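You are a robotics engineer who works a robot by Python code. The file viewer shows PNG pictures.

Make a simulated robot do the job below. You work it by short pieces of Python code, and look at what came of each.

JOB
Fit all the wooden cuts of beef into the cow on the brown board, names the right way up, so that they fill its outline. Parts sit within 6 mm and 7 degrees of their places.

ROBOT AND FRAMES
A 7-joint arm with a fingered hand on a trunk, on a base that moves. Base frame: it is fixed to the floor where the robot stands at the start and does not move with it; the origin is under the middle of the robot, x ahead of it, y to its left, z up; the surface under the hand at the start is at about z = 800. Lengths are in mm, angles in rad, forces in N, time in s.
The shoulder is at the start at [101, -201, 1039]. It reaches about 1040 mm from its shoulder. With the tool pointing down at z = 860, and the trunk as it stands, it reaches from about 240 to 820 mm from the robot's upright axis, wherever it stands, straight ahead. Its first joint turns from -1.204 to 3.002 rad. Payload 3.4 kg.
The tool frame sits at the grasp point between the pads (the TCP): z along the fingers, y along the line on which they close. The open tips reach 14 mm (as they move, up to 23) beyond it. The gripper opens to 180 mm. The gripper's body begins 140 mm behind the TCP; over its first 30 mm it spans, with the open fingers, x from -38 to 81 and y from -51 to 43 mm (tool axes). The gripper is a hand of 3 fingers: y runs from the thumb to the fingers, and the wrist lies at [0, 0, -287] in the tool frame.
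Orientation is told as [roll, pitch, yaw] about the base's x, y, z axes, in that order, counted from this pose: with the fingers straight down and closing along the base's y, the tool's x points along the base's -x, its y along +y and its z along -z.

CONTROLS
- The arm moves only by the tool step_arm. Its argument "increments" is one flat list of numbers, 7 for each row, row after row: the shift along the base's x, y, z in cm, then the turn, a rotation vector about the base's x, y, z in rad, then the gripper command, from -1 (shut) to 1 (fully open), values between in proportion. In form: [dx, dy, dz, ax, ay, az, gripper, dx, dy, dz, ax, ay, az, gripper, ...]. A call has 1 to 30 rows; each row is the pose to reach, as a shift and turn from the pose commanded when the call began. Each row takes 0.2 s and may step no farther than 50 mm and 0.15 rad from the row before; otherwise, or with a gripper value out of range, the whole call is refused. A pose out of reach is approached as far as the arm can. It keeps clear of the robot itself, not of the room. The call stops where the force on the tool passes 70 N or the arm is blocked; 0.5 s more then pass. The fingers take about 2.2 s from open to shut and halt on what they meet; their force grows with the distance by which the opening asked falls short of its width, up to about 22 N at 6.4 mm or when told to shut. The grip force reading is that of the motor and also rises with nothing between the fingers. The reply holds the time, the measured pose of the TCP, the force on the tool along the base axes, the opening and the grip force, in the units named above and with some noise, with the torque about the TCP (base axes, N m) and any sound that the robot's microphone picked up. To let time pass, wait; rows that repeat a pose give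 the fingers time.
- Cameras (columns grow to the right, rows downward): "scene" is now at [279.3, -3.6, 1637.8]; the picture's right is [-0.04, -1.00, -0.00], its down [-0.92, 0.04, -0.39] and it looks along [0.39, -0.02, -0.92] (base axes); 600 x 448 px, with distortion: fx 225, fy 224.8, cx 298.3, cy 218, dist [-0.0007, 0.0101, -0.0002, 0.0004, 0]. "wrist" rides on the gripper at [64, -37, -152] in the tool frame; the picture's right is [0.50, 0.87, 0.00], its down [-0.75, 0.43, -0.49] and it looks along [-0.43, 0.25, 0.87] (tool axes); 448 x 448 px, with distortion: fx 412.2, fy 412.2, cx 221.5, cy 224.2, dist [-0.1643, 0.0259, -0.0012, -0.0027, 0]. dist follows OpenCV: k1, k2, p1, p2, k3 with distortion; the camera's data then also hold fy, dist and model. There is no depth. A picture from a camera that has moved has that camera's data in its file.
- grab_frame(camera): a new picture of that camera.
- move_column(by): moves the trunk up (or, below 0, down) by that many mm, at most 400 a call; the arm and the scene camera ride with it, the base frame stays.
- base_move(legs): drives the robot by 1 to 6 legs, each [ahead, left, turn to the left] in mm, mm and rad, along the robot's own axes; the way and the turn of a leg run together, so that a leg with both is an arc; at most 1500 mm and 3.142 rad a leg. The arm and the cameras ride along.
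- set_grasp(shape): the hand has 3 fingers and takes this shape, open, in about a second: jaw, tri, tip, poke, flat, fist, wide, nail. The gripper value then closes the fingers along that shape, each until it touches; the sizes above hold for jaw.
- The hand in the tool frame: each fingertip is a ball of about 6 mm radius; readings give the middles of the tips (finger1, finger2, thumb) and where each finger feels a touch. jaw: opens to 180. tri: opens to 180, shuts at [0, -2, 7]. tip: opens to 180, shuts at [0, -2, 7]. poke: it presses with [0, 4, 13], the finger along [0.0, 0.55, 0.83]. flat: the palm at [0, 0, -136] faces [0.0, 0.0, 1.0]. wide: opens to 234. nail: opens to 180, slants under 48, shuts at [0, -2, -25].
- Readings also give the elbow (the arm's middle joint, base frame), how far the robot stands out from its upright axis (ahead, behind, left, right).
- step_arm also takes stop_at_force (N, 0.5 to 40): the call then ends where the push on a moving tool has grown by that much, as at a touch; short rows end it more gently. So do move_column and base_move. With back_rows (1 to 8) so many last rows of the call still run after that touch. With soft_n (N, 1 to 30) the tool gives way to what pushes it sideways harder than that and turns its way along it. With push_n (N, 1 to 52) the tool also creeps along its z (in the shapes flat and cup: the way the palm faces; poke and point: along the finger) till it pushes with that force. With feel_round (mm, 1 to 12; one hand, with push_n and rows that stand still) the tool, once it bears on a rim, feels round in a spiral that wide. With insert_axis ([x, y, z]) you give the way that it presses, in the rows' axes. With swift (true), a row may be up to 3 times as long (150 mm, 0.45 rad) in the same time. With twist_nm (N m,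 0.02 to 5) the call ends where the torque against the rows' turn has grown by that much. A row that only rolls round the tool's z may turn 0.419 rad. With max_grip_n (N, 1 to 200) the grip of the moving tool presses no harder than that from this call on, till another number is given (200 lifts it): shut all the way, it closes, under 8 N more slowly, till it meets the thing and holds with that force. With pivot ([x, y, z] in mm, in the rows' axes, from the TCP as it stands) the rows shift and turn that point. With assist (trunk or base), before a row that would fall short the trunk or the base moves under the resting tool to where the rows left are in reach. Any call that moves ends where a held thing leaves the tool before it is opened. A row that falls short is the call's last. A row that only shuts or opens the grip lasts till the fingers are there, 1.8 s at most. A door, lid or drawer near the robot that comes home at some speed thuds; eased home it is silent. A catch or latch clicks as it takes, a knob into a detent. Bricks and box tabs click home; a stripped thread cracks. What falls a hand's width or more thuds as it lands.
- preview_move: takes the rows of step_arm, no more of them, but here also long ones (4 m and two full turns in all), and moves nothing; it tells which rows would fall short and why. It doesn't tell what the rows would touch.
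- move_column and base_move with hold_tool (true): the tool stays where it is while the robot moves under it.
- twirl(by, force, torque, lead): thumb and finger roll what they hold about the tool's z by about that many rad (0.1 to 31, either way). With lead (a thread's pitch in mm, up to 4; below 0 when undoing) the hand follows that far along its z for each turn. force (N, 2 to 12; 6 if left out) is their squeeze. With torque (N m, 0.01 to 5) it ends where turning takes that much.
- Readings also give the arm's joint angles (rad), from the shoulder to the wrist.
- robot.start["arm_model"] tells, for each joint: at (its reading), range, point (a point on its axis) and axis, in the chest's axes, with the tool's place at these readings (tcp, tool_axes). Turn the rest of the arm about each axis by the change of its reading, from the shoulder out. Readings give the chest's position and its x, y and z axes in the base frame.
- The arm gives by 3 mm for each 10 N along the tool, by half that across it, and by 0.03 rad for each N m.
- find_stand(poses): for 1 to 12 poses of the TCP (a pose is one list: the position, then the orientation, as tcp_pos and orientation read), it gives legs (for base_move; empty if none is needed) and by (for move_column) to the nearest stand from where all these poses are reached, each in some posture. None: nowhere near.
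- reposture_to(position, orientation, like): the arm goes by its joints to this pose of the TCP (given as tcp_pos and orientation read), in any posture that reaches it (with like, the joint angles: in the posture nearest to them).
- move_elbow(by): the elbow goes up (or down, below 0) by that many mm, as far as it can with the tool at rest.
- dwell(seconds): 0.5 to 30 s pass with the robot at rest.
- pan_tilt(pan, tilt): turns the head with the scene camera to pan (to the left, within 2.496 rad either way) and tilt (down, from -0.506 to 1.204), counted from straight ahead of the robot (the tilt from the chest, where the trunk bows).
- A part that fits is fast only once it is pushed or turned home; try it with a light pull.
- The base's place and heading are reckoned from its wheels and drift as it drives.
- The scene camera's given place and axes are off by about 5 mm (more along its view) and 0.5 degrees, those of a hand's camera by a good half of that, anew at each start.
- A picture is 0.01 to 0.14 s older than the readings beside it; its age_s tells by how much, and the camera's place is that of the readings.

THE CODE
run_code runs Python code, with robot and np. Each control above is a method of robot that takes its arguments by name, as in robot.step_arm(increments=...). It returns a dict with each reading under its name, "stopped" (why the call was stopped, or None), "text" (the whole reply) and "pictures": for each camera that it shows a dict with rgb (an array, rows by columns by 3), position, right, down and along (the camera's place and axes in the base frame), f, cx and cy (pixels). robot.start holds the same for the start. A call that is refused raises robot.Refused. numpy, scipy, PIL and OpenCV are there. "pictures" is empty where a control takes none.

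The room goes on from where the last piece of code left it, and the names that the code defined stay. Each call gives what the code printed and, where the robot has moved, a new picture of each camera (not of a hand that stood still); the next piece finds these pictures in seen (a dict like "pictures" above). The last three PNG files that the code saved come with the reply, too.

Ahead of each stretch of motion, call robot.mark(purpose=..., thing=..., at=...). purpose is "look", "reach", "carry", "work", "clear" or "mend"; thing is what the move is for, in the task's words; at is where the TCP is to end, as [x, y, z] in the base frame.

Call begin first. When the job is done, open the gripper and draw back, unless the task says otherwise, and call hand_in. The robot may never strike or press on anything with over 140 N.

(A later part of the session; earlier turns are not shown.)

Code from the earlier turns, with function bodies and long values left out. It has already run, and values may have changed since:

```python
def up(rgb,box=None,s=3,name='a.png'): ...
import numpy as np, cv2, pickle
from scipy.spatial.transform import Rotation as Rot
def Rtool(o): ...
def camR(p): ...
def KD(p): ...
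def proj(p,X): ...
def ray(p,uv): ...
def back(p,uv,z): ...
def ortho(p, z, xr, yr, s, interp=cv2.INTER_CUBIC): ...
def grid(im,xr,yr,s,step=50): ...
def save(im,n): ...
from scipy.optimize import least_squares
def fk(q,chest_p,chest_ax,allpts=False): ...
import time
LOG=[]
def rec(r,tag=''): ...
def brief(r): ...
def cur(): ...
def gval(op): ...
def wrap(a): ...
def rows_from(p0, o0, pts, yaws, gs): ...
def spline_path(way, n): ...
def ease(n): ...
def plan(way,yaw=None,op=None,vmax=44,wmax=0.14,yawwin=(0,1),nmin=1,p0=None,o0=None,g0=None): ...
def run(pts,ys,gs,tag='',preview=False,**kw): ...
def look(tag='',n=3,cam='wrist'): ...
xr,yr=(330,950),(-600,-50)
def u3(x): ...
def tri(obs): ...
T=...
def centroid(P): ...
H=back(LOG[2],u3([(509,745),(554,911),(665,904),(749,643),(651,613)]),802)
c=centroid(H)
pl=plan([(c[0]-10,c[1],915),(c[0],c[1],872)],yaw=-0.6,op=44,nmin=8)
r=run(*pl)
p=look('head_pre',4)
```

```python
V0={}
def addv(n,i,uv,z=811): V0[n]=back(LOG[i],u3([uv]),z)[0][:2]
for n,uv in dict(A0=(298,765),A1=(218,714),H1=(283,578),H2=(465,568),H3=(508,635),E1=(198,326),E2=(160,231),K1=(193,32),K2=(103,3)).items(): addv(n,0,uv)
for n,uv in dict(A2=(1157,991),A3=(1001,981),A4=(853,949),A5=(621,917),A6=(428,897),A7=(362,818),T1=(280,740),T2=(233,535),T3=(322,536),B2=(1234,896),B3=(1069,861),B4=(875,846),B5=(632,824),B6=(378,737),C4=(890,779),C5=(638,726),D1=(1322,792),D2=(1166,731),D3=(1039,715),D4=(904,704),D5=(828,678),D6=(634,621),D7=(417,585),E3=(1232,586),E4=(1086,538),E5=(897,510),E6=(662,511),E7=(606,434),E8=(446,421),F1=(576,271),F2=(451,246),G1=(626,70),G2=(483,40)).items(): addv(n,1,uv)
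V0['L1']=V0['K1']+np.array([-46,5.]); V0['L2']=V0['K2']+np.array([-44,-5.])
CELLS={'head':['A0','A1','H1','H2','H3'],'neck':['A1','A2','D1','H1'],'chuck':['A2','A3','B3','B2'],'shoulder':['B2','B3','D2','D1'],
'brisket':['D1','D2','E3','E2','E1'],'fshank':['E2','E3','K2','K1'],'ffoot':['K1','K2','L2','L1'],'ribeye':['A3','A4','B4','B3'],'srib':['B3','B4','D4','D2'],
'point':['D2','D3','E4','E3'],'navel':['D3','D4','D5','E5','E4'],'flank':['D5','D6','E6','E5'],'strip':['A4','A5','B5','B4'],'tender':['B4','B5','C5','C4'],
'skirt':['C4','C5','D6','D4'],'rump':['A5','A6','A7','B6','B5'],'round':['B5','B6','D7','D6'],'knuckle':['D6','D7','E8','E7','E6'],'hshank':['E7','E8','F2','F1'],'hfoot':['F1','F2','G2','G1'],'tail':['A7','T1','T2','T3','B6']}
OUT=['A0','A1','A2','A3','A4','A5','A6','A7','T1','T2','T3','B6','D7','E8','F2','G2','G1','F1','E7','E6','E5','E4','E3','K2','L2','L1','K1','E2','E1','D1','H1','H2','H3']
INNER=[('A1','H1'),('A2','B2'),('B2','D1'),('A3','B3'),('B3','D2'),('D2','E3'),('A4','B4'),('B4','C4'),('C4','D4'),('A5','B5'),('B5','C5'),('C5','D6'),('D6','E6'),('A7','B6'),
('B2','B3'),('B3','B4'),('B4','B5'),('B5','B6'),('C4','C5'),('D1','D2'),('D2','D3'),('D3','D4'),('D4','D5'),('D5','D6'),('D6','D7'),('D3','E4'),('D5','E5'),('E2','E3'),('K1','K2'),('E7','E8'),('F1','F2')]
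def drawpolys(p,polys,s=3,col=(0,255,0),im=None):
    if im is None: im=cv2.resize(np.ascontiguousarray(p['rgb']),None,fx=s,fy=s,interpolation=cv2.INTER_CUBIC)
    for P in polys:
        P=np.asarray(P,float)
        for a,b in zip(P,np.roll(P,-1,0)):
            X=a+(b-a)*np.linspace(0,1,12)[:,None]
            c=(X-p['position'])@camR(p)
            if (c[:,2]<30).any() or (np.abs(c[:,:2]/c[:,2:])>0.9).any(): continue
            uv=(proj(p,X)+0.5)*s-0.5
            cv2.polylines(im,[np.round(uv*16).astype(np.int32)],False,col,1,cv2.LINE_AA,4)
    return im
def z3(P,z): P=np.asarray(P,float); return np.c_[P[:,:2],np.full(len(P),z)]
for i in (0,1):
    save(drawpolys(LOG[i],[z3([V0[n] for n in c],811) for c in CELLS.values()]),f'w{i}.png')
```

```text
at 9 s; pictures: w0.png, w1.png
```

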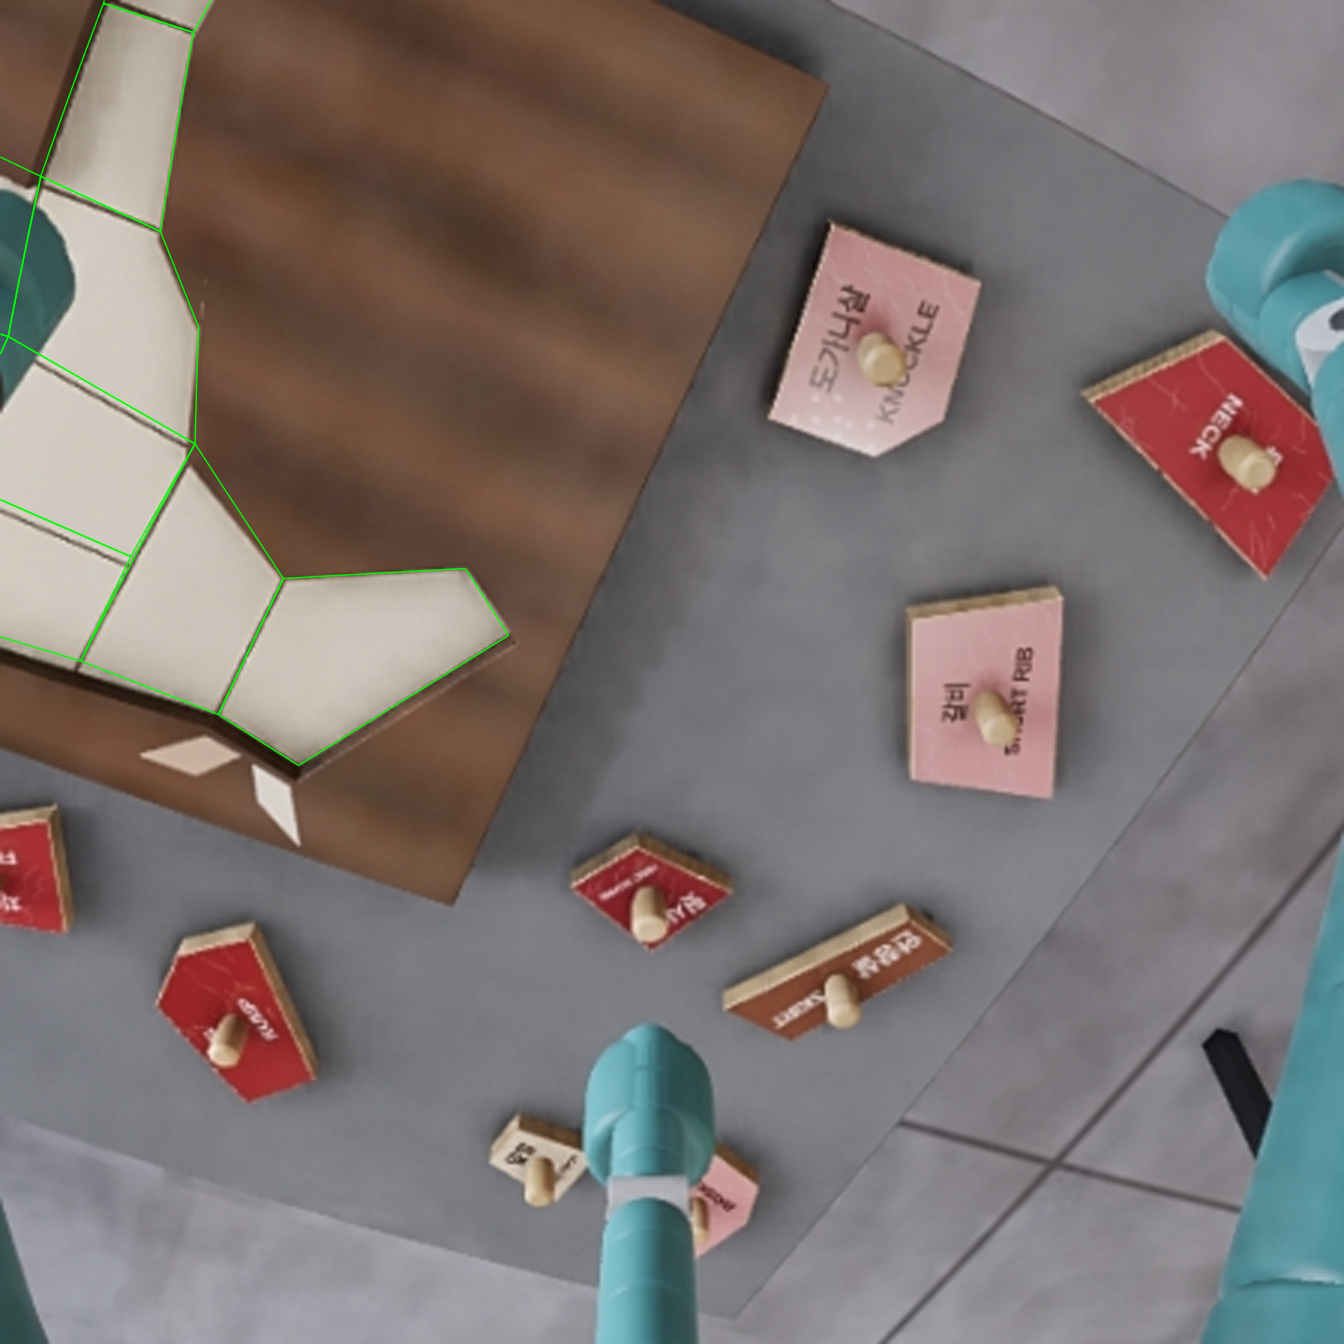

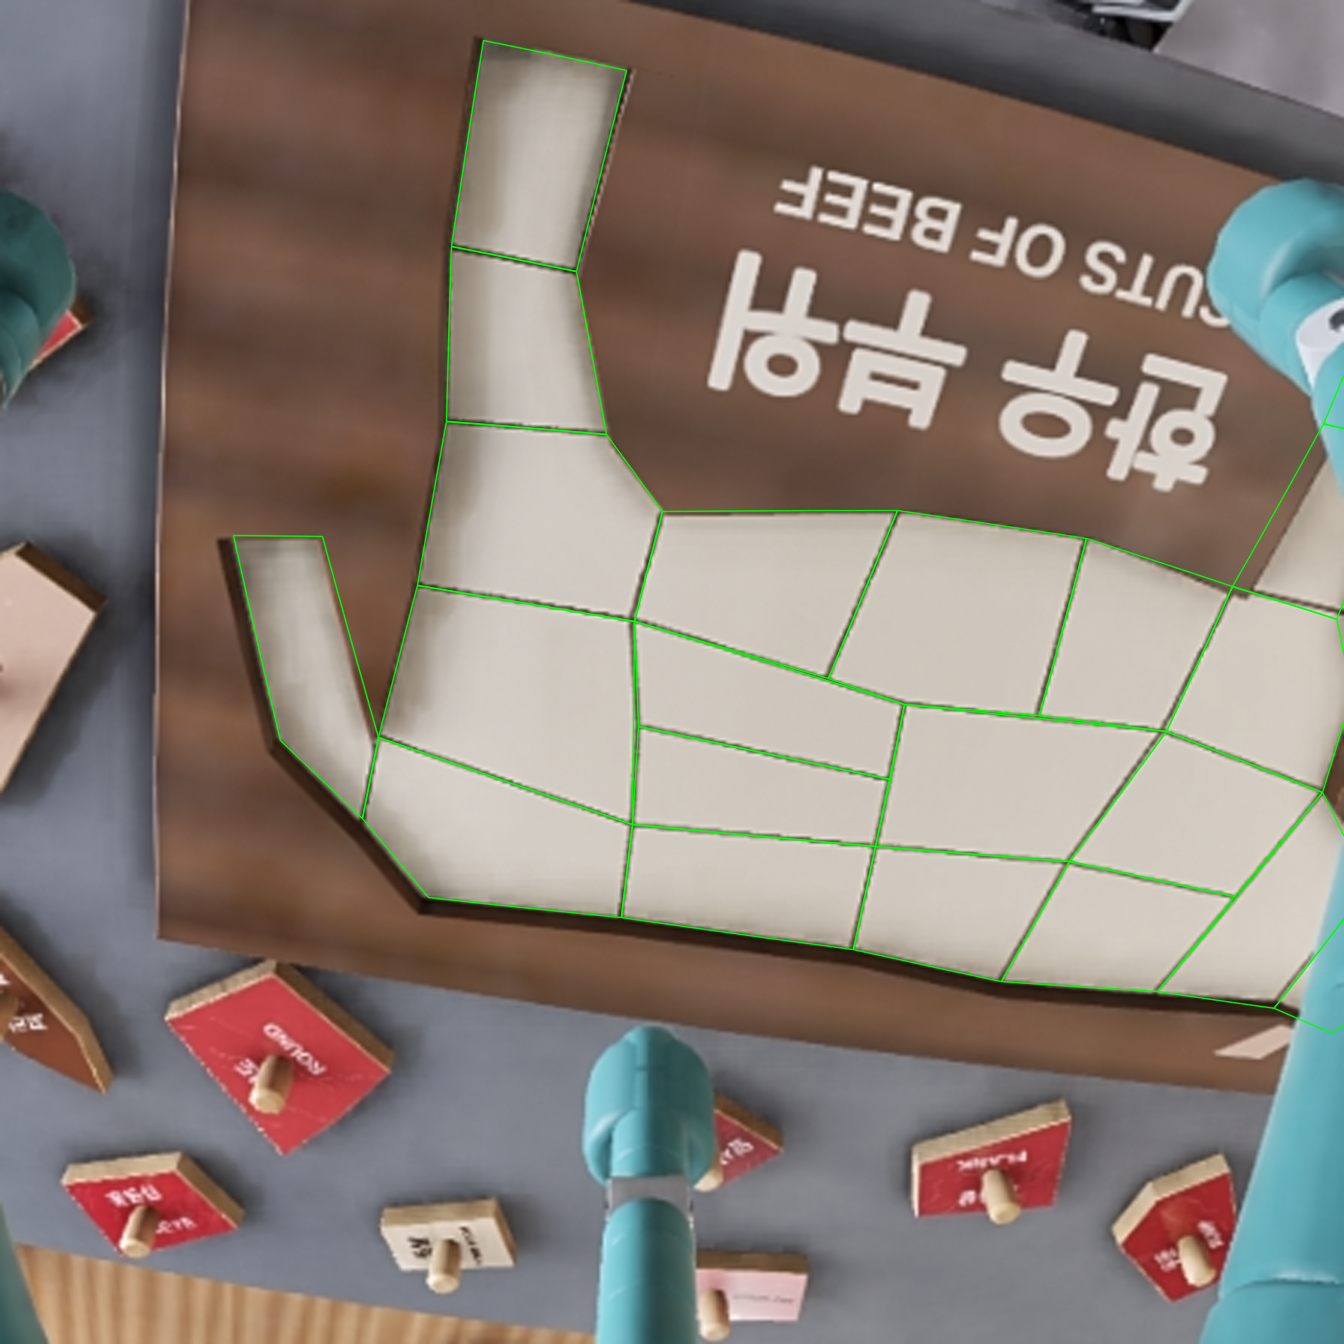

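```python
src4=r'''
from scipy import ndimage as ndi
def sarea(P): P=np.asarray(P); Q=np.roll(P,-1,0); return 0.5*(P[:,0]*Q[:,1]-Q[:,0]*P[:,1]).sum()
def offset(P,d):
    # d>0 outward; d scalar or per edge (edge i = P[i]->P[i+1])
    P=np.asarray(P,float)[:,:2]; E=np.roll(P,-1,0)-P; E/=np.linalg.norm(E,axis=1)[:,None]
    N=np.c_[E[:,1],-E[:,0]]*np.sign(sarea(P)); d=np.broadcast_to(d,(len(P),)); out=[]
    for i in range(len(P)):
        n0,n1=N[i-1],N[i]
        if abs(n0[0]*n1[1]-n0[1]*n1[0])<0.03: out.append(P[i]+(n0*d[i-1]+n1*d[i])/2)
        else: out.append(P[i]+np.linalg.solve(np.array([n0,n1]),[d[i-1],d[i]]))
    return np.array(out)
def fmask(p):
    if 'fm' in p: return p['fm']
    a=p['rgb'].astype(float); m=((a[...,1]-a[...,0]>0.22*a[...,1]+4)&(a[...,2]-a[...,0]>0.2*a[...,1]+4)&(a[...,2]<a[...,1]*1.2+6)).astype(np.uint8)
    m=cv2.morphologyEx(m,cv2.MORPH_OPEN,np.ones((3,3),np.uint8))
    m=cv2.morphologyEx(m,cv2.MORPH_CLOSE,cv2.getStructuringElement(cv2.MORPH_ELLIPSE,(27,27)))
    p['fm']=cv2.dilate(m,cv2.getStructuringElement(cv2.MORPH_ELLIPSE,(9,9)))>0
    return p['fm']
MOUNT=np.zeros(6)
def adj(p,m=None,d=None):
    # mount correction (camera frame), then a world-frame delta about the camera
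    m=MOUNT if m is None else m
    q=dict(p); R=camR(p); pos=np.array(p['position'],float)+R@m[:3]; R=R@Rot.from_rotvec(m[3:6]).as_matrix()
    if d is not None: pos=pos+d[:3]; R=Rot.from_rotvec(d[3:]).as_matrix()@R
    q['position']=pos; q['right'],q['down'],q['along']=R.T; return q
def samp(img,uv):
    uv=np.asarray(uv,np.float32); sh=uv.shape[:-1]; uv=uv.reshape(-1,2)
    o=np.stack([ndi.map_coordinates(img[...,k],[uv[:,1],uv[:,0]],order=1,mode='nearest') for k in range(img.shape[2])],-1)
    return o.reshape(sh+(img.shape[2],))
def measure(p,a,b,kind,inward=None,rng=3.0,step=3.0,margin=2.5,extra=None,incol=None):
    # a,b 3D; returns image points found on the edge. inward: 2D world dir toward the 'inside' side
    a=np.asarray(a,float);b=np.asarray(b,float);L=np.linalg.norm(b-a)
    if L<2*margin+2: return np.zeros((0,2))
    t=np.linspace(margin,L-margin,max(2,int((L-2*margin)/step)+1)); e=(b-a)/L
    X=a+t[:,None]*e
    c=(X-p['position'])@camR(p); ok=(c[:,2]>30)&(np.abs(c[:,:2]/c[:,2:])<0.75).all(1); X=X[ok]
    if len(X)==0: return np.zeros((0,2))
    uv=proj(p,X); T=proj(p,X+e*0.5)-uv; T/=np.linalg.norm(T,axis=1)[:,None]; N=np.c_[-T[:,1],T[:,0]]
    if inward is not None:
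        sg=np.sign(((proj(p,X+np.r_[inward,0]*0.5)-uv)*N).sum(1)); N=-N*sg[:,None]   # N points outward
    ok=(uv>rng+3).all(1)&(uv<447-rng-3).all(1); uv,T,N=uv[ok],T[ok],N[ok]
    fm=fmask(p) if extra is None else (fmask(p)|extra)
    ok=~fm[np.round(uv[:,1]).astype(int),np.round(uv[:,0]).astype(int)]; uv,T,N=uv[ok],T[ok],N[ok]
    if len(uv)==0: return np.zeros((0,2))
    s=np.arange(-rng-3,rng+3.01,0.25); img=p['rgb'].astype(np.float32)
    pr=np.mean([samp(img,uv[:,None]+N[:,None]*s[None,:,None]+T[:,None]*k) for k in (-1.5,-0.5,0.5,1.5)],0)
    out=[]; ins=np.abs(s)<=rng
    for i in range(len(uv)):
        q=pr[i]
        if kind=='ridge':
            g=q.mean(1); resp=(np.roll(g,9)+np.roll(g,-9))/2-g; side=np.minimum(np.roll(g,9),np.roll(g,-9))
            resp=ndi.gaussian_filter1d(resp,2); j=np.argmax(np.where(ins,resp,-1e9))
            if resp[j]<15 or side[j]<115 or abs(g[j-9]-g[j+9])>25: continue
        elif kind=='dark':   # bright inside -> darker outside
            g=q.mean(1); resp=-ndi.gaussian_filter1d(g,2,order=1)*4; j=np.argmax(np.where(ins,resp,-1e9))
            if resp[j]<12 or g[j-8]<85: continue
        elif kind=='light':
            g=q.mean(1); resp=ndi.gaussian_filter1d(g,2,order=1)*4; j=np.argmax(np.where(ins,resp,-1e9))
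            if resp[j]<6: continue
        elif kind=='face':
            dcol=np.linalg.norm(q-incol,axis=1)
            gr=np.linalg.norm(ndi.gaussian_filter1d(q,2,axis=0,order=1),axis=1)*4
            pk=[j for j in np.where(ins)[0] if gr[j]>=gr[j-1] and gr[j]>gr[j+1] and gr[j]>8 and dcol[j-7]<42 and dcol[j+5]>dcol[j-7]+8]
            if not pk: continue
            j=max(pk,key=lambda j:gr[j]/(1+(s[j]/(rng+0.5))**2)); resp=gr
        else:
            resp=np.linalg.norm(ndi.gaussian_filter1d(q,2,axis=0,order=1),axis=1)*4; j=np.argmax(np.where(ins,resp,-1e9))
            if resp[j]<8: continue
        if not(resp[j]>=resp[j-1] and resp[j]>=resp[j+1]): continue
        den=resp[j-1]-2*resp[j]+resp[j+1]; o=0.5*(resp[j-1]-resp[j+1])/den if den<0 else 0
        out.append(uv[i]+N[i]*(s[j]+o*0.25))
    return np.array(out).reshape(-1,2)
def norm_pts(p,uv):
    K,D=KD(p); n=cv2.undistortPointsIter(np.asarray(uv,float).reshape(-1,1,2),K,D,None,None,(3,50,1e-9)).reshape(-1,2); return np.c_[n,np.ones(len(n))]
def lineres(pos,R,A,B,n):
    l=np.cross((A-pos)@R,(B-pos)@R); return 412.2*(l*n).sum(-1)/np.linalg.norm(l[...,:2],axis=-1)
def normals(P):
    P=np.asarray(P,float)[:,:2]; E=np.roll(P,-1,0)-P; E/=np.linalg.norm(E,axis=1)[:,None]
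    return np.c_[E[:,1],-E[:,0]]*np.sign(sarea(P))
'''
exec(src4)
T2={k:dict(v) for k,v in T.items() if k not in('round4b',)}
for k,a,b in [('h1',(509,745),(475,357)),('h2',(554,911),(552,695)),('h3',(665,904),(740,689)),('h4',(749,643),(920,158)),('h5',(651,613),(738,84)),('t1',(259,946),(60,766)),('t2',(406,1092),(312,1020)),('t3',(472,1043),(416,941)),('t4',(305,910),(134,694)),('p1',(426,1159),(347,1131)),('p2',(452,1243),(395,1256)),('p3',(557,1142),(549,1106)),('ta',(824,1152),(967,1121)),('hknob',(622,810),(682,465)),('tknob',(356,1046),(215,932))]: T2[k]={2:a,3:b}
T2['board corner'][3]=(1113,791); T2['round1'][3]=(1078,959)
names=list(T2); X0=np.array([tri([(LOG[i],u3(uv)) for i,uv in T2[k].items()])[0] for k in names])
def res(x):
    m=x[:6]; D=x[6:30].reshape(4,6); X=x[30:].reshape(-1,3); out=[m[:3]/3,m[3:]/0.005,(D[:,:3]/0.5).ravel(),(D[:,3:]/0.002).ravel()]
    C=[adj(LOG[i],m,D[i]) for i in range(4)]
    for k,Xk in zip(names,X):
        for i,uv in T2[k].items(): out.append((proj(C[i],Xk)-u3(uv))/0.5)
    return np.concatenate(out)
sol=least_squares(res,np.r_[np.zeros(30),X0.ravel()],loss='soft_l1',x_scale='jac')
print(sol.cost,sol.x[:6].round(4)); print(sol.x[6:30].reshape(4,6).round(4))
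for k,X in zip(names,sol.x[30:].reshape(-1,3)): print(k,X.round(1))
cov=np.linalg.inv(sol.jac.T@sol.jac); print(np.sqrt(np.diag(cov))[:6])
MOUNT=sol.x[:6].copy(); DEL={i:sol.x[6+6*i:12+6*i].copy() for i in range(4)}
```

```text
13.791672583342454 [ 1.069  -1.3371 -0.6932  0.0038  0.0028  0.0044]
[[-2.320e-02  8.300e-03 -7.980e-02 -0.000e+00  1.300e-03  3.000e-04]
 [-2.750e-02 -1.246e-01  7.360e-02 -3.000e-04 -1.900e-03 -1.200e-03]
 [-5.540e-02  1.654e-01 -3.090e-02  1.100e-03  1.700e-03  7.000e-04]
 [ 1.081e-01 -4.460e-02  3.690e-02 -1.000e-04 -7.000e-04 -2.000e-04]]
floor neck/chuck top [622.5  99.  810.4]
floor T [570.9 103.4 810.5]
ear tip [639.6 134.5 820.3]
floor X [ 528.5 -149.3  813. ]
floor tail [ 595.2 -217.4  813.9]
floor knuckle/shank [ 481.  -220.3  820. ]
floor shank/foot [ 433.1 -231.   818.8]
board corner [ 701.4 -277.9  823.6]
rim rump [ 658. -189.  823.]
floor rump [ 652.8 -186.7  819.9]
round1 [ 760.2 -274.6  809.1]
round2 [ 829.8 -215.4  807.2]
round3 [ 759.3 -181.6  806.4]
round4 [ 722.7 -235.5  806.5]
roundknob [ 771.3 -226.5  827.3]
ribeyeknob [ 897.8 -272.5  826.3]
rumpknob [776.4 216.1 822.6]
rump1 [723.2 206.2 803.7]
rump2 [751.4 179.9 802. ]
rump3 [786.5 179.8 800.6]
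rump4 [825.  240.4 804.4]
h1 [ 610.2 -394.   810.5]
h2 [ 679.2 -388.6  809.3]
h3 [ 683.9 -351.   803.6]
h4 [ 582.3 -316.7  807.5]
h5 [ 569.  -346.1  808.4]
t1 [ 691.2 -498.3  805.9]
t2 [ 768.9 -459.1  805.9]
t3 [ 749.2 -430.2  800.5]
t4 [ 674.9 -476.3  805.7]
p1 [ 809.1 -459.   806.6]
p2 [ 886.3 -464.4  792. ]
p3 [ 808.8 -405.7  800.7]
ta [ 815.2 -297.1  809. ]
hknob [ 626.9 -359.5  826.3]
tknob [ 722.1 -464.6  826.3]
[2.4757712  3.02531821 3.0233225  0.00472142 0.00321044 0.00324568]
at 9 s; pictures: none, as the robot has not moved
```

```python
CAM=[adj(LOG[i],MOUNT,DEL[i]) for i in range(4)]
ZT=806.
def addv(n,i,uv,z=814): V0[n]=back(CAM[i],u3([uv]),z)[0][:2]
for n,uv in dict(A0=(298,765),A1=(218,714),H1=(283,578),H2=(465,568),H3=(508,635),E1=(198,326),E2=(160,231),K1=(193,32),K2=(103,3)).items(): addv(n,0,uv)
for n,uv in dict(A2=(1157,991),A3=(1001,981),A4=(853,949),A5=(621,917),A6=(428,897),A7=(362,818),T1=(280,740),T2=(233,535),T3=(322,536),B2=(1234,896),B3=(1069,861),B4=(875,846),B5=(632,824),B6=(378,737),C4=(890,779),C5=(638,726),D1=(1322,792),D2=(1166,731),D3=(1039,715),D4=(904,704),D5=(828,678),D6=(634,621),D7=(417,585),E3=(1232,586),E4=(1086,538),E5=(897,510),E6=(662,511),E7=(606,434),E8=(446,421),F1=(576,271),F2=(451,246),G1=(626,70),G2=(483,40)).items(): addv(n,1,uv)
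V0['L1']=V0['K1']+np.array([-46,5.]); V0['L2']=V0['K2']+np.array([-44,-5.])
def sc(L): L=np.array(L,float); return np.c_[950-L[:,1]/1.3+6,620-L[:,0]/1.3]
def wb(i,L): return back(CAM[i],u3(L),ZT)[:,:2]
OBS={'knuckle':wb(0,[(833,226),(980,280),(943,420),(876,458),(769,417)]),'neck':wb(0,[(1088,400),(1222,340),(1345,462),(1267,577)]),
'srib':wb(0,[(914,620),(1061,598),(1052,799),(913,778)]),'hshank':wb(0,[(573,887),(640,848),(730,893),(652,950)]),'skirt':wb(0,[(725,1010),(905,921),(950,952),(790,1039)]),
'rump':wb(0,[(252,942),(178,958),(157,1003),(250,1103),(315,1078)]),'round':wb(1,[(166,1020),(286,1156),(391,1068),(274,977)]),
'ribeye':wb(2,[(787,1258),(903,1209),(973,1245),(868,1316)]),'ffoot':wb(1,[(384,1226),(497,1217),(513,1265),(397,1267)]),'flank':wb(1,[(916,1161),(1068,1120),(1057,1205),(917,1217)]),
'navel':wb(2,[(467,198),(674,343),(585,462),(512,528),(346,375)]),'chuck':wb(2,[(80,475),(308,575),(231,697),(35,634)]),
'head':wb(3,[(475,357),(552,695),(740,689),(920,158),(738,84)]),'tender':wb(3,[(60,766),(312,1020),(416,941),(134,694)]),'point':wb(2,[(426,1159),(452,1243),(598,1203),(557,1142)]),
'brisket':sc([(163,169),(244,216),(222,280),(162,254),(151,218)]),'hfoot':sc([(277,183),(332,193),(338,237),(274,235)]),'strip':sc([(740,91),(850,66),(866,118),(753,141)]),
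'fshank':sc([(850,208),(908,258),(888,285),(819,254)]),'shoulder':sc([(1421,625),(1501,641),(1473,738),(1411,718)]),
'tail':np.r_[wb(3,[(967,1121),(913,1036)]),wb(2,[(646,1010),(589,1046)]),wb(3,[(820,1105)])]}
def rigid(A,B):
    ca,cb=A.mean(0),B.mean(0); a=A-ca;b=B-cb; th=np.arctan2((a[:,0]*b[:,1]-a[:,1]*b[:,0]).sum(),(a*b).sum())
    R=r2(th); return th,cb-R@ca,np.sqrt(((a@R.T-b)**2).sum(1).mean())
def r2(t): return np.array([[np.cos(t),-np.sin(t)],[np.sin(t),np.cos(t)]])
def cellpoly(k,V=None): V=V0 if V is None else V; return np.array([V[n] for n in CELLS[k]])
POSE={}
for k,O in OBS.items():
    Cc=offset(cellpoly(k),-1.0); c=centroid(cellpoly(k))
    if np.sign(sarea(O))!=np.sign(sarea(Cc)): O=O[::-1]
    rs=sorted([rigid(Cc-c,np.roll(O,s,0)) for s in range(len(O))],key=lambda t:t[2])
    POSE[k]=np.r_[rs[0][1],rs[0][0]]
    print(k,'cell',c.round(0),'piece',rs[0][1].round(0),'deg',round(np.degrees(rs[0][0])),'rms',round(rs[0][2],1),'| next',round(np.degrees(rs[1][0])),round(rs[1][2],1), 'area ratio',round(sarea(O)/sarea(cellpoly(k)),2))
```

```text
knuckle cell [ 506. -186.] piece [374. 295.] deg -83 rms 1.8 | next -8 12.4 area ratio 0.98
neck cell [574. 126.] piece [338. 426.] deg 86 rms 3.7 | next -94 18.1 area ratio 0.91
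srib cell [549.  -9.] piece [464. 411.] deg -65 rms 0.7 | next 115 10.2 area ratio 0.95
hshank cell [ 456. -206.] piece [611. 344.] deg 60 rms 0.9 | next -120 6.1 area ratio 0.93
skirt cell [545. -99.] piece [614. 441.] deg 65 rms 1.0 | next -116 4.4 area ratio 0.9
rump cell [ 625. -169.] piece [774. 217.] deg -45 rms 2.8 | next 167 21.0 area ratio 0.95
round cell [ 568. -176.] piece [ 772. -226.] deg -43 rms 1.7 | next 137 15.3 area ratio 0.96
ribeye cell [605.  -2.] piece [ 899. -271.] deg -147 rms 2.5 | next 32 9.3 area ratio 0.93
ffoot cell [369.  47.] piece [ 871. -132.] deg -69 rms 6.9 | next 111 7.8 area ratio 1.29
flank cell [ 503. -115.] piece [749.  91.] deg 21 rms 2.5 | next -159 10.7 area ratio 1.05
navel cell [496. -51.] piece [ 493. -378.] deg 38 rms 2.2 | next 113 13.6 area ratio 1.0
chuck cell [598.  63.] piece [ 551. -494.] deg -35 rms 1.3 | next 145 5.5 area ratio 0.98
head cell [563. 189.] piece [ 627. -360.] deg 8 rms 3.3 | next -142 23.3 area ratio 1.07
tender cell [579. -91.] piece [ 722. -464.] deg 113 rms 0.7 | next -67 5.6 area ratio 0.96
point cell [486.   7.] piece [ 831. -429.] deg 93 rms 3.6 | next -87 8.2 area ratio 1.02
brisket cell [486.  66.] piece [783. 471.] deg -27 rms 3.0 | next -104 16.5 area ratio 0.93
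hfoot cell [ 405. -216.] piece [793. 386.] deg -98 rms 4.3 | next 82 4.8 area ratio 0.86
strip cell [617. -78.] piece [876.   2.] deg -177 rms 2.2 | next 3 2.9 area ratio 0.91
fshank cell [426.  50.] piece [764. -44.] deg 52 rms 1.7 | next -129 8.3 area ratio 0.87
shoulder cell [542.  67.] piece [ 433. -497.] deg 81 rms 3.4 | next -100 6.2 area ratio 1.04
tail cell [ 577. -243.] piece [ 776. -341.] deg 19 rms 2.8 | next 178 23.2 area ratio 1.02
at 9 s; pictures: none, as the robot has not moved
```

```python
src5=r'''
from scipy.sparse import lil_matrix
VN=list(V0)
def facecol(p,P,z):
    # median colour just inside the top face
    Q=offset(P,-4.0); pts=np.concatenate([a+(b-a)*np.linspace(0,1,12)[:,None] for a,b in zip(Q,np.roll(Q,-1,0))])
    X=z3(pts,z); c=(X-p['position'])@camR(p); X=X[(c[:,2]>30)&(np.abs(c[:,:2]/c[:,2:])<0.75).all(1)]
    if len(X)==0: return None
    uv=proj(p,X); uv=uv[(uv>1).all(1)&(uv<446).all(1)]
    if len(uv)==0: return None
    uv=uv[~fmask(p)[np.round(uv[:,1]).astype(int),np.round(uv[:,0]).astype(int)]]
    if len(uv)<6: return None
    return np.median(samp(p['rgb'].astype(np.float32),uv),0)
def piece_local(k,V,g):
    C=cellpoly(k,V); return offset(C,-g)-centroid(C)
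def place2(P,pose): return P@r2(pose[2]).T+pose[:2]
def meas_cow(p,V,zf,zr,c,rng,extra=None,step=4):
    M=[]
    for a,b in INNER:
        uv=measure(p,np.r_[V[a],zf],np.r_[V[b],zf],'ridge',rng=rng,step=step,margin=3.5,extra=extra)
        if len(uv): M.append(('in',(a,b),uv))
    O=offset(np.array([V[n] for n in OUT]),c); N=normals(O)
    for i in range(len(O)):
        a,b=O[i],O[(i+1)%len(O)]; mid=(a+b)/2
        w=((mid-p['position'][:2])@N[i])/(p['position'][2]-zr)   # >0: wall visible
        if w<-0.02:
            uv=measure(p,np.r_[a,zr],np.r_[b,zr],'dark',inward=-N[i],rng=rng,step=step,margin=4,extra=extra)
            if len(uv): M.append(('rim',i,uv))
        elif w>0.12:
            uv=measure(p,np.r_[a,zf],np.r_[b,zf],'dark',inward=-N[i],rng=rng,step=step,margin=4,extra=extra)
            if len(uv): M.append(('base',i,uv))
            if w>0.4:
                uv=measure(p,np.r_[a,zr],np.r_[b,zr],'light',inward=-N[i],rng=min(rng,2.5),step=step,margin=4,extra=extra)
                if len(uv): M.append(('rimfar',i,uv))
    return M
def meas_piece(p,P,z,rng,extra=None,step=3):
    col=facecol(p,P,z); M=[]
    if col is None: return M
    N=normals(P)
    for i in range(len(P)):
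        uv=measure(p,np.r_[P[i],z],np.r_[P[(i+1)%len(P)],z],'face',inward=-N[i],rng=rng,step=step,incol=col,extra=extra)
        if len(uv): M.append((i,uv))
    return M
'''
exec(src5)
G=dict(zf=814.,zr=821.,c=0.5,cb=0.0,zt=806.,g=1.0)
V={k:v.copy() for k,v in V0.items()}
def ba(pics,onTable,rng,verbose=True):
    global MOUNT
    PN=sorted({k for i in pics for k in onTable[i]}); GN=list(G)
    obs=[]
    for ii,i in enumerate(pics):
        p=adj(LOG[i],MOUNT,DEL[i]); LOG[i]['fm']=fmask(p)
        if LOG[i].get('usecow',True):
            for kind,key,uv in meas_cow(p,V,G['zf'],G['zr'],G['c'],rng): obs.append((ii,kind,key,norm_pts(p,uv),uv))
        for k in onTable[i]:
            for e,uv in meas_piece(p,place2(piece_local(k,V,G['g']),POSE[k]),G['zt'],rng): obs.append((ii,'top',(k,e),norm_pts(p,uv),uv))
    x0=np.r_[MOUNT,np.concatenate([DEL[i] for i in pics]),[G[k] for k in GN],np.concatenate([V[n] for n in VN]),np.concatenate([POSE[k] for k in PN])]
    a=6+6*len(pics); b=a+len(GN); c=b+2*len(VN)
    idx=np.concatenate([np.full(len(o[3]),j) for j,o in enumerate(obs)]); NP=np.concatenate([o[3] for o in obs]); pi=np.array([o[0] for o in obs])
    W=np.concatenate([np.full(len(o[3]),(1/0.25)/np.sqrt(max(1,len(o[3])/5))*(0.6 if o[1] in('rimfar','base') else 1)) for o in obs])
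    P0=np.array([LOG[i]['position'] for i in pics]); RR=np.array([camR(LOG[i]) for i in pics])
    def unpack(x):
        return x[:6],x[6:a].reshape(-1,6),dict(zip(GN,x[a:b])),dict(zip(VN,x[b:c].reshape(-1,2))),dict(zip(PN,x[c:].reshape(-1,3)))
    def raw(x):
        m,D,g,v,po=unpack(x)
        pos=P0+RR@m[:3]+D[:,:3]; R=Rot.from_rotvec(D[:,3:]).as_matrix()@RR@Rot.from_rotvec(m[3:]).as_matrix()
        O=np.array([v[n] for n in OUT]); Or=offset(O,g['c']); Ob=offset(O,g['cb']); PP={k:place2(piece_local(k,v,g['g']),po[k]) for k in PN}
        A=np.zeros((len(obs),3));B=A.copy()
        for j,(ii,kind,key,n,uv) in enumerate(obs):
            if kind=='in': A[j,:2],B[j,:2],z=v[key[0]],v[key[1]],g['zf']
            elif kind=='base': A[j,:2],B[j,:2],z=Ob[key],Ob[(key+1)%len(O)],g['zf']
            elif kind=='top': P=PP[key[0]]; A[j,:2],B[j,:2],z=P[key[1]],P[(key[1]+1)%len(P)],g['zt']
            else: A[j,:2],B[j,:2],z=Or[key],Or[(key+1)%len(O)],g['zr']
            A[j,2]=B[j,2]=z
        l=np.cross(np.einsum('ij,ijk->ik',A-pos[pi],R[pi]),np.einsum('ij,ijk->ik',B-pos[pi],R[pi])); l/=np.linalg.norm(l[:,:2],axis=1)[:,None]
        return 412.2*(l[idx]*NP).sum(1)
    def res(x):
        m,D,g,v,po=unpack(x); r=raw(x)
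        r=np.sign(r)*np.sqrt(0.25*np.log1p(r*r/0.25)) if rng<3.5 else np.sign(r)*np.sqrt(2*np.log1p(r*r/2))
        return np.r_[r*W,m[:3]/3,m[3:]/0.005,(D[:,:3]/0.6).ravel(),(D[:,3:]/0.002).ravel(),(x[a:]-x0[a:])/np.r_[np.full(c-a,5.),np.tile([5,5,0.1],len(PN))]]
    sol=least_squares(res,x0,x_scale='jac',max_nfev=8)
    m,D,g,v,po=unpack(sol.x); MOUNT=m.copy()
    for i,d in zip(pics,D): DEL[i]=d.copy()
    G.update(g); V.update({k:x.copy() for k,x in v.items()}); POSE.update({k:x.copy() for k,x in po.items()})
    r=raw(sol.x); sd=np.sqrt(np.diag(np.linalg.inv(sol.jac.T@sol.jac)))
    if verbose:
        print('n',len(r),'med',np.median(np.abs(r)).round(3),'mount',m.round(4),'sd',sd[:6].round(4)); print({k:round(x,2) for k,x in g.items()},sd[a:b].round(2)); print(D.round(4))
    return obs,r,idx
ON={0:['knuckle','neck','srib','hshank','skirt','rump','flank'],1:['round','ribeye','flank','rump','head'],2:['navel','chuck','head','tender','point','round','ribeye','tail','shoulder'],3:['head','tender','point','tail','round','chuck']}
t=time.time()
for rng in (5,4,3): obs,r,idx=ba([0,1,2,3],ON,rng); print(time.time()-t)
def overlay(i,pieces,name,obs_i=None):
    p=adj(LOG[i],MOUNT,DEL.get(i))
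    im=drawpolys(p,[z3(cellpoly(k,V),G['zf']) for k in CELLS])
    im=drawpolys(p,[z3(offset(np.array([V[n] for n in OUT]),G['c']),G['zr'])],col=(255,255,0),im=im)
    im=drawpolys(p,[z3(place2(piece_local(k,V,G['g']),POSE[k]),G['zt']) for k in pieces],col=(0,255,255),im=im)
    save(im,name)
for i in (0,1,2): overlay(i,list(POSE),f'w{i}.png')
```

```text
n 2661 med 0.207 mount [ 1.2940e-01 -2.4919e+00 -1.2313e+00  1.7000e-03  4.4000e-03  6.8000e-03] sd [6.5850e-01 1.2085e+00 1.8531e+00 1.2000e-03 1.2000e-03 1.4000e-03]
{'zf': np.float64(812.2), 'zr': np.float64(822.16), 'c': np.float64(0.25), 'cb': np.float64(-0.24), 'zt': np.float64(807.16), 'g': np.float64(0.92)} [2.1  2.1  0.05 0.09 2.1  0.03]
[[-3.848e-01 -1.334e-01 -1.605e-01 -1.300e-03 -2.400e-03  3.400e-03]
 [-5.240e-02 -3.405e-01  1.554e-01  1.900e-03 -1.200e-03 -1.300e-03]
 [ 5.509e-01  8.112e-01 -5.255e-01  0.000e+00  3.400e-03 -8.000e-04]
 [-8.370e-02 -6.136e-01  5.233e-01  2.300e-03 -0.000e+00 -1.900e-03]]
15.961429834365845
n 2751 med 0.215 mount [ 1.781e-01 -2.755e+00 -1.590e+00  1.200e-03  4.100e-03  8.100e-03] sd [6.5520e-01 1.2068e+00 1.8529e+00 1.2000e-03 1.2000e-03 1.4000e-03]
{'zf': np.float64(812.1), 'zr': np.float64(822.2), 'c': np.float64(0.26), 'cb': np.float64(-0.28), 'zt': np.float64(807.01), 'g': np.float64(0.92)} [2.1  2.09 0.05 0.09 2.1  0.03]
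[[-2.570e-01 -3.219e-01 -4.392e-01  6.000e-04 -3.200e-03  4.100e-03]
 [-2.373e-01  2.040e-02  3.068e-01  1.500e-03 -1.200e-03 -1.300e-03]
 [ 1.798e-01  5.547e-01 -5.193e-01  3.000e-04  3.300e-03 -8.000e-04]
 [ 2.998e-01 -5.259e-01  6.554e-01  1.300e-03  1.400e-03 -2.800e-03]]
32.136953830718994
n 2758 med 0.162 mount [ 4.8100e-02 -2.3482e+00 -1.2342e+00  1.8000e-03  5.1000e-03  8.4000e-03] sd [6.6400e-01 1.2118e+00 1.8544e+00 1.2000e-03 1.3000e-03 1.4000e-03]
{'zf': np.float64(812.25), 'zr': np.float64(822.15), 'c': np.float64(0.18), 'cb': np.float64(-0.23), 'zt': np.float64(807.16), 'g': np.float64(1.0)} [2.1  2.1  0.06 0.1  2.1  0.03]
[[-1.549e-01 -2.850e-02 -7.080e-02 -3.000e-04 -3.300e-03  3.100e-03]
 [-2.377e-01 -7.810e-02  4.213e-01  1.200e-03 -1.400e-03 -1.100e-03]
 [ 1.429e-01  2.281e-01 -8.962e-01  1.100e-03  2.900e-03 -2.000e-04]
 [ 1.430e-01 -3.009e-01  5.428e-01  1.800e-03  1.700e-03 -2.600e-03]]
49.17996644973755
at 9 s; pictures: w0.png, w1.png, w2.png
```

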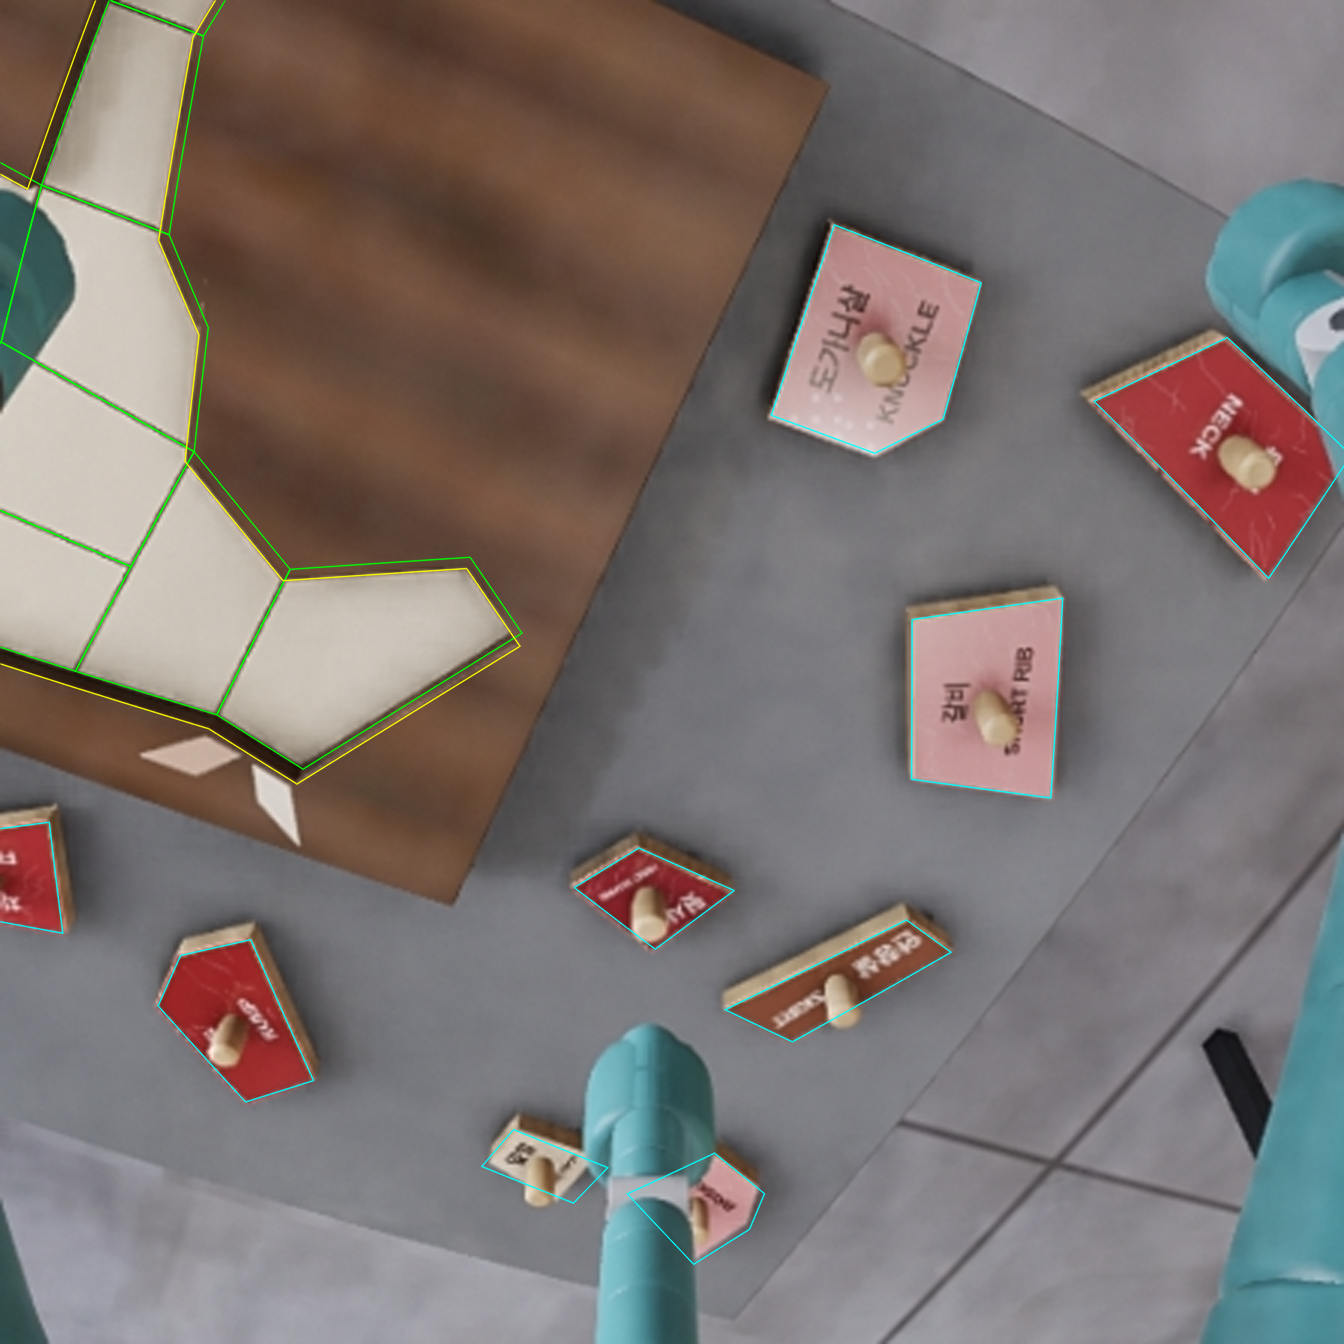

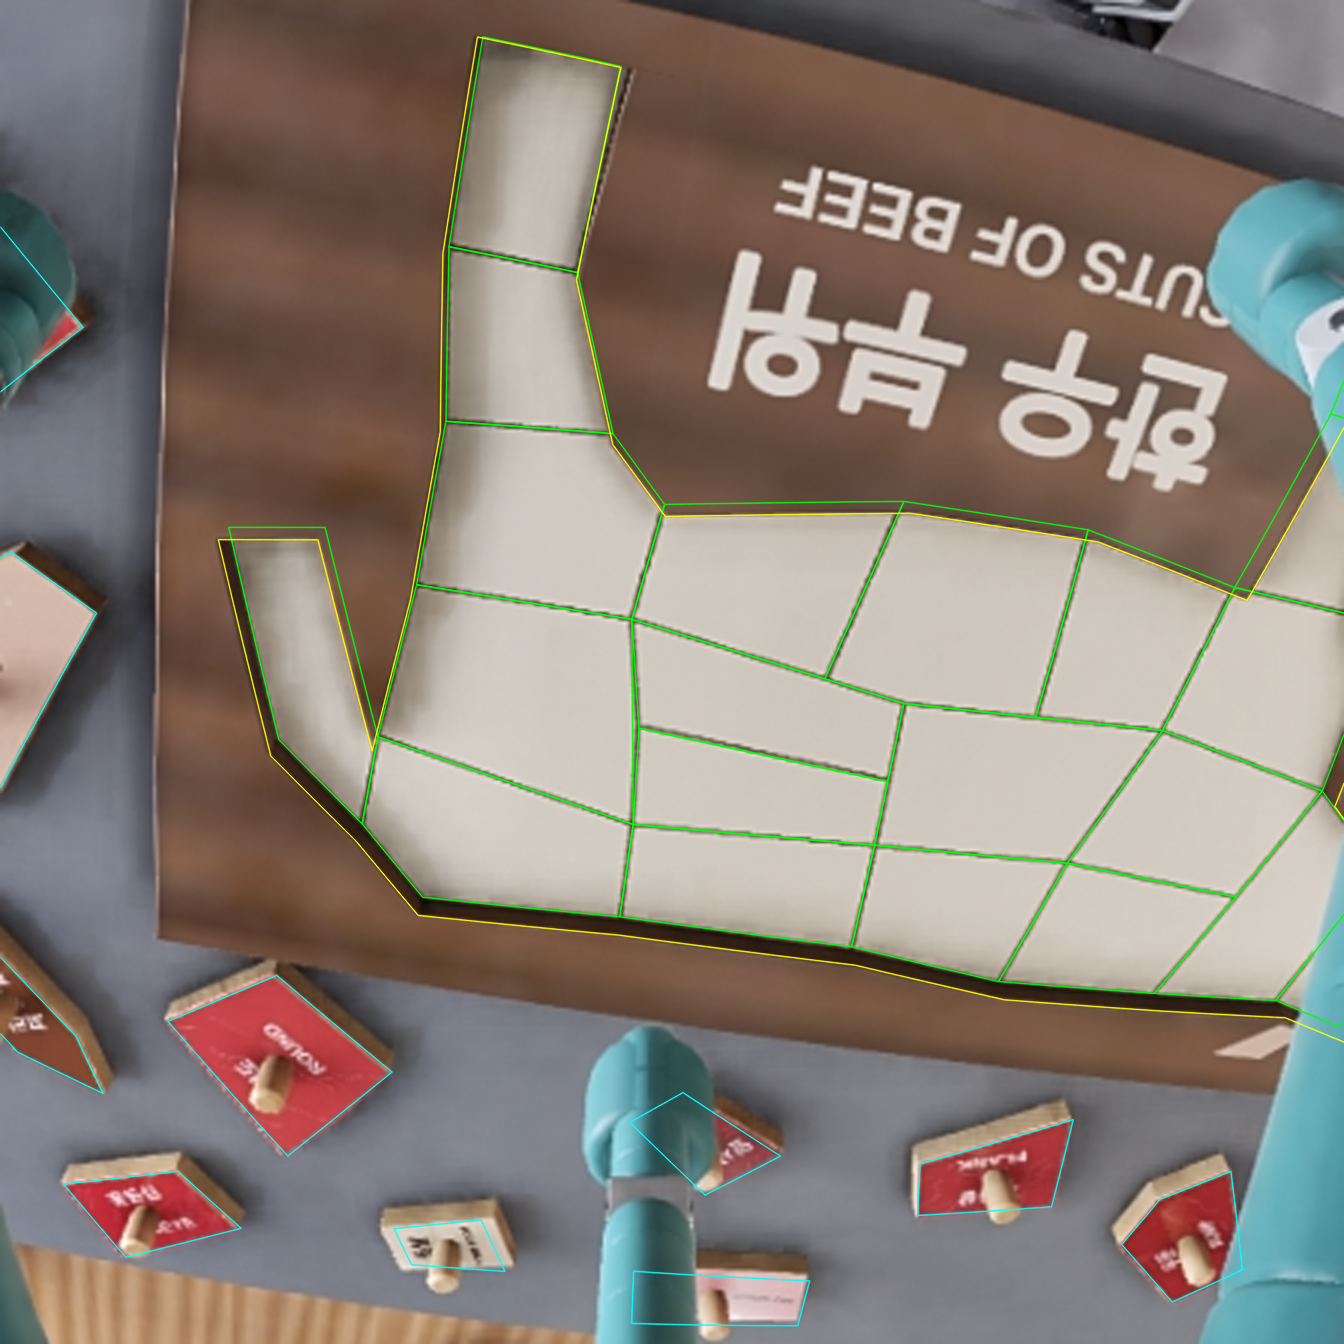

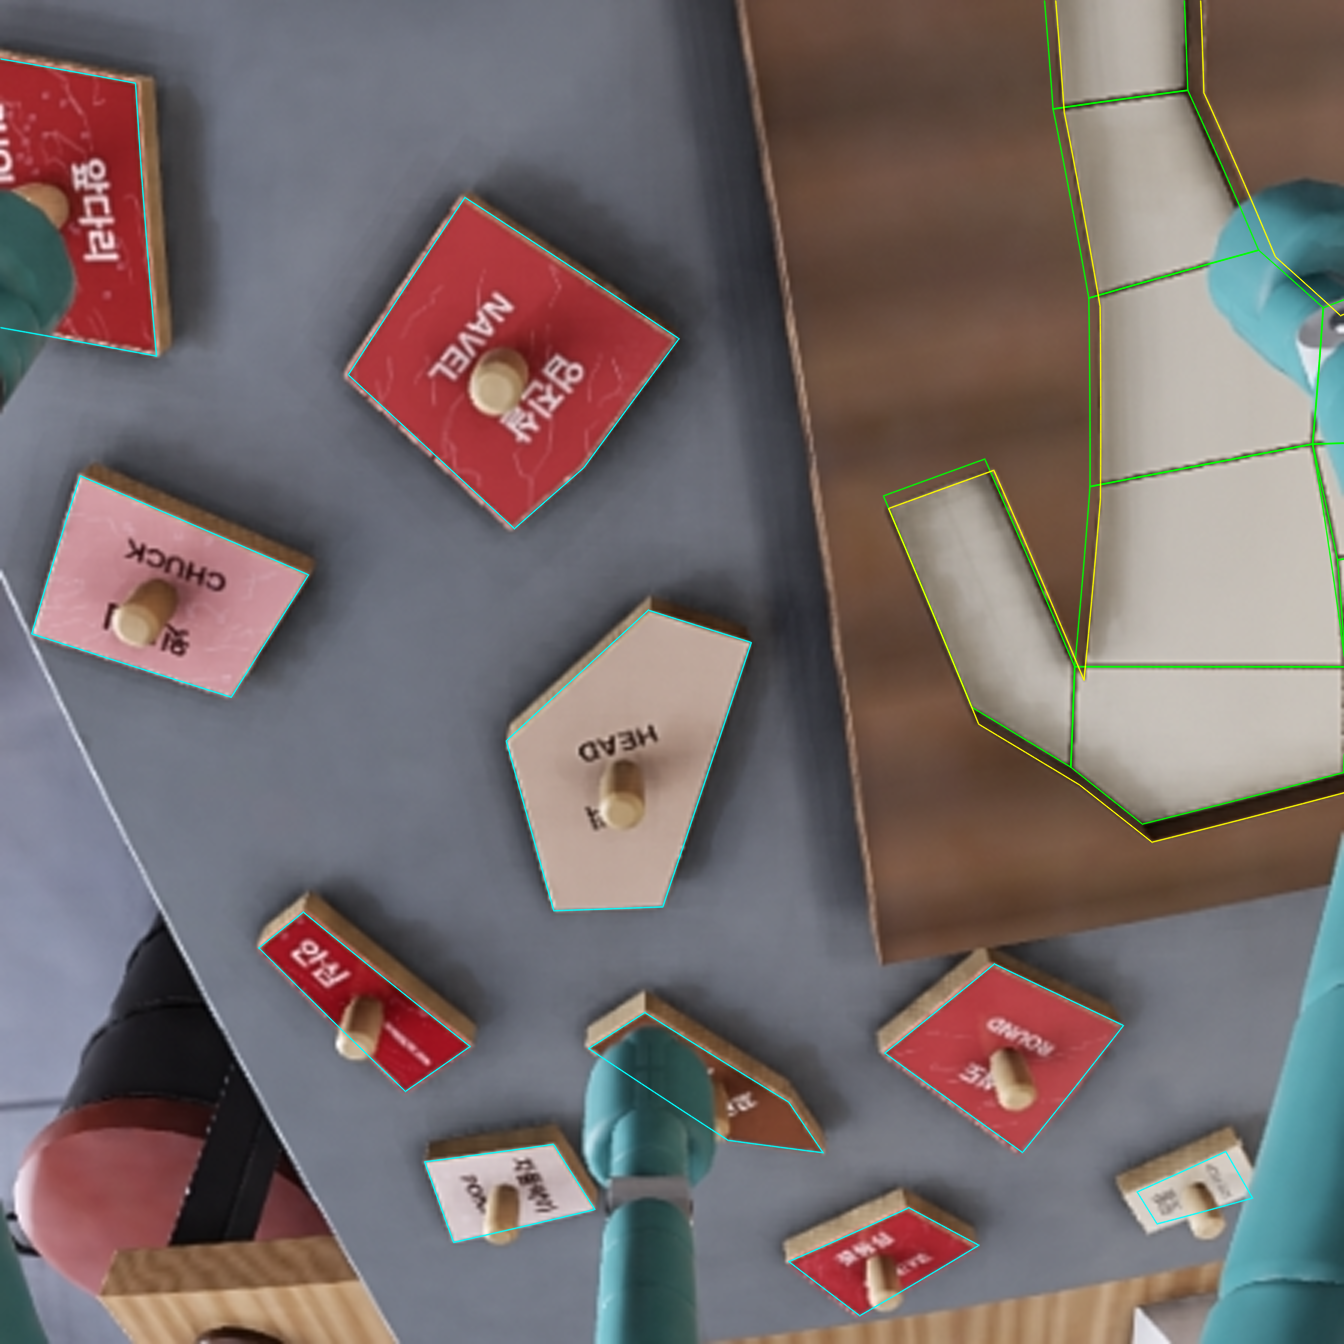

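```python
def circ(c,r,z,n=24): t=np.linspace(0,2*np.pi,n,endpoint=False); return np.c_[c[0]+r*np.cos(t),c[1]+r*np.sin(t),np.full(n,z)]
p=adj(LOG[3],MOUNT,DEL[3])
polys=[]
for k in ('head','tender','tail','point'):
    P=place2(piece_local(k,V,G['g']),POSE[k])
    polys+=[z3(P,G['zt']),z3(offset(P,0.3),G['zt']-12),circ(POSE[k],6.5,G['zt']),circ(POSE[k],5,G['zt']+20)]
im=drawpolys(p,polys,s=5)
Rt=Rtool(LOG[3]['ori'])
for t in LOG[3]['tips']:
    X=LOG[3]['tcp']+Rt@t; uv=(proj(adj(LOG[3],MOUNT),X)+0.5)*5-0.5; d=(X-p['position'])@p['along']
    cv2.circle(im,tuple(np.round(uv).astype(int)),int(6/d*412*5),(255,0,0),1,cv2.LINE_AA)
save(im[100:1400,500:1700],'w0.png'); save(im[1050:2200,0:1700],'w1.png'); print(POSE['head'])
```

```text
[ 6.24838082e+02 -3.59988507e+02  1.20322265e-01]
at 9 s; pictures: w0.png, w1.png
```

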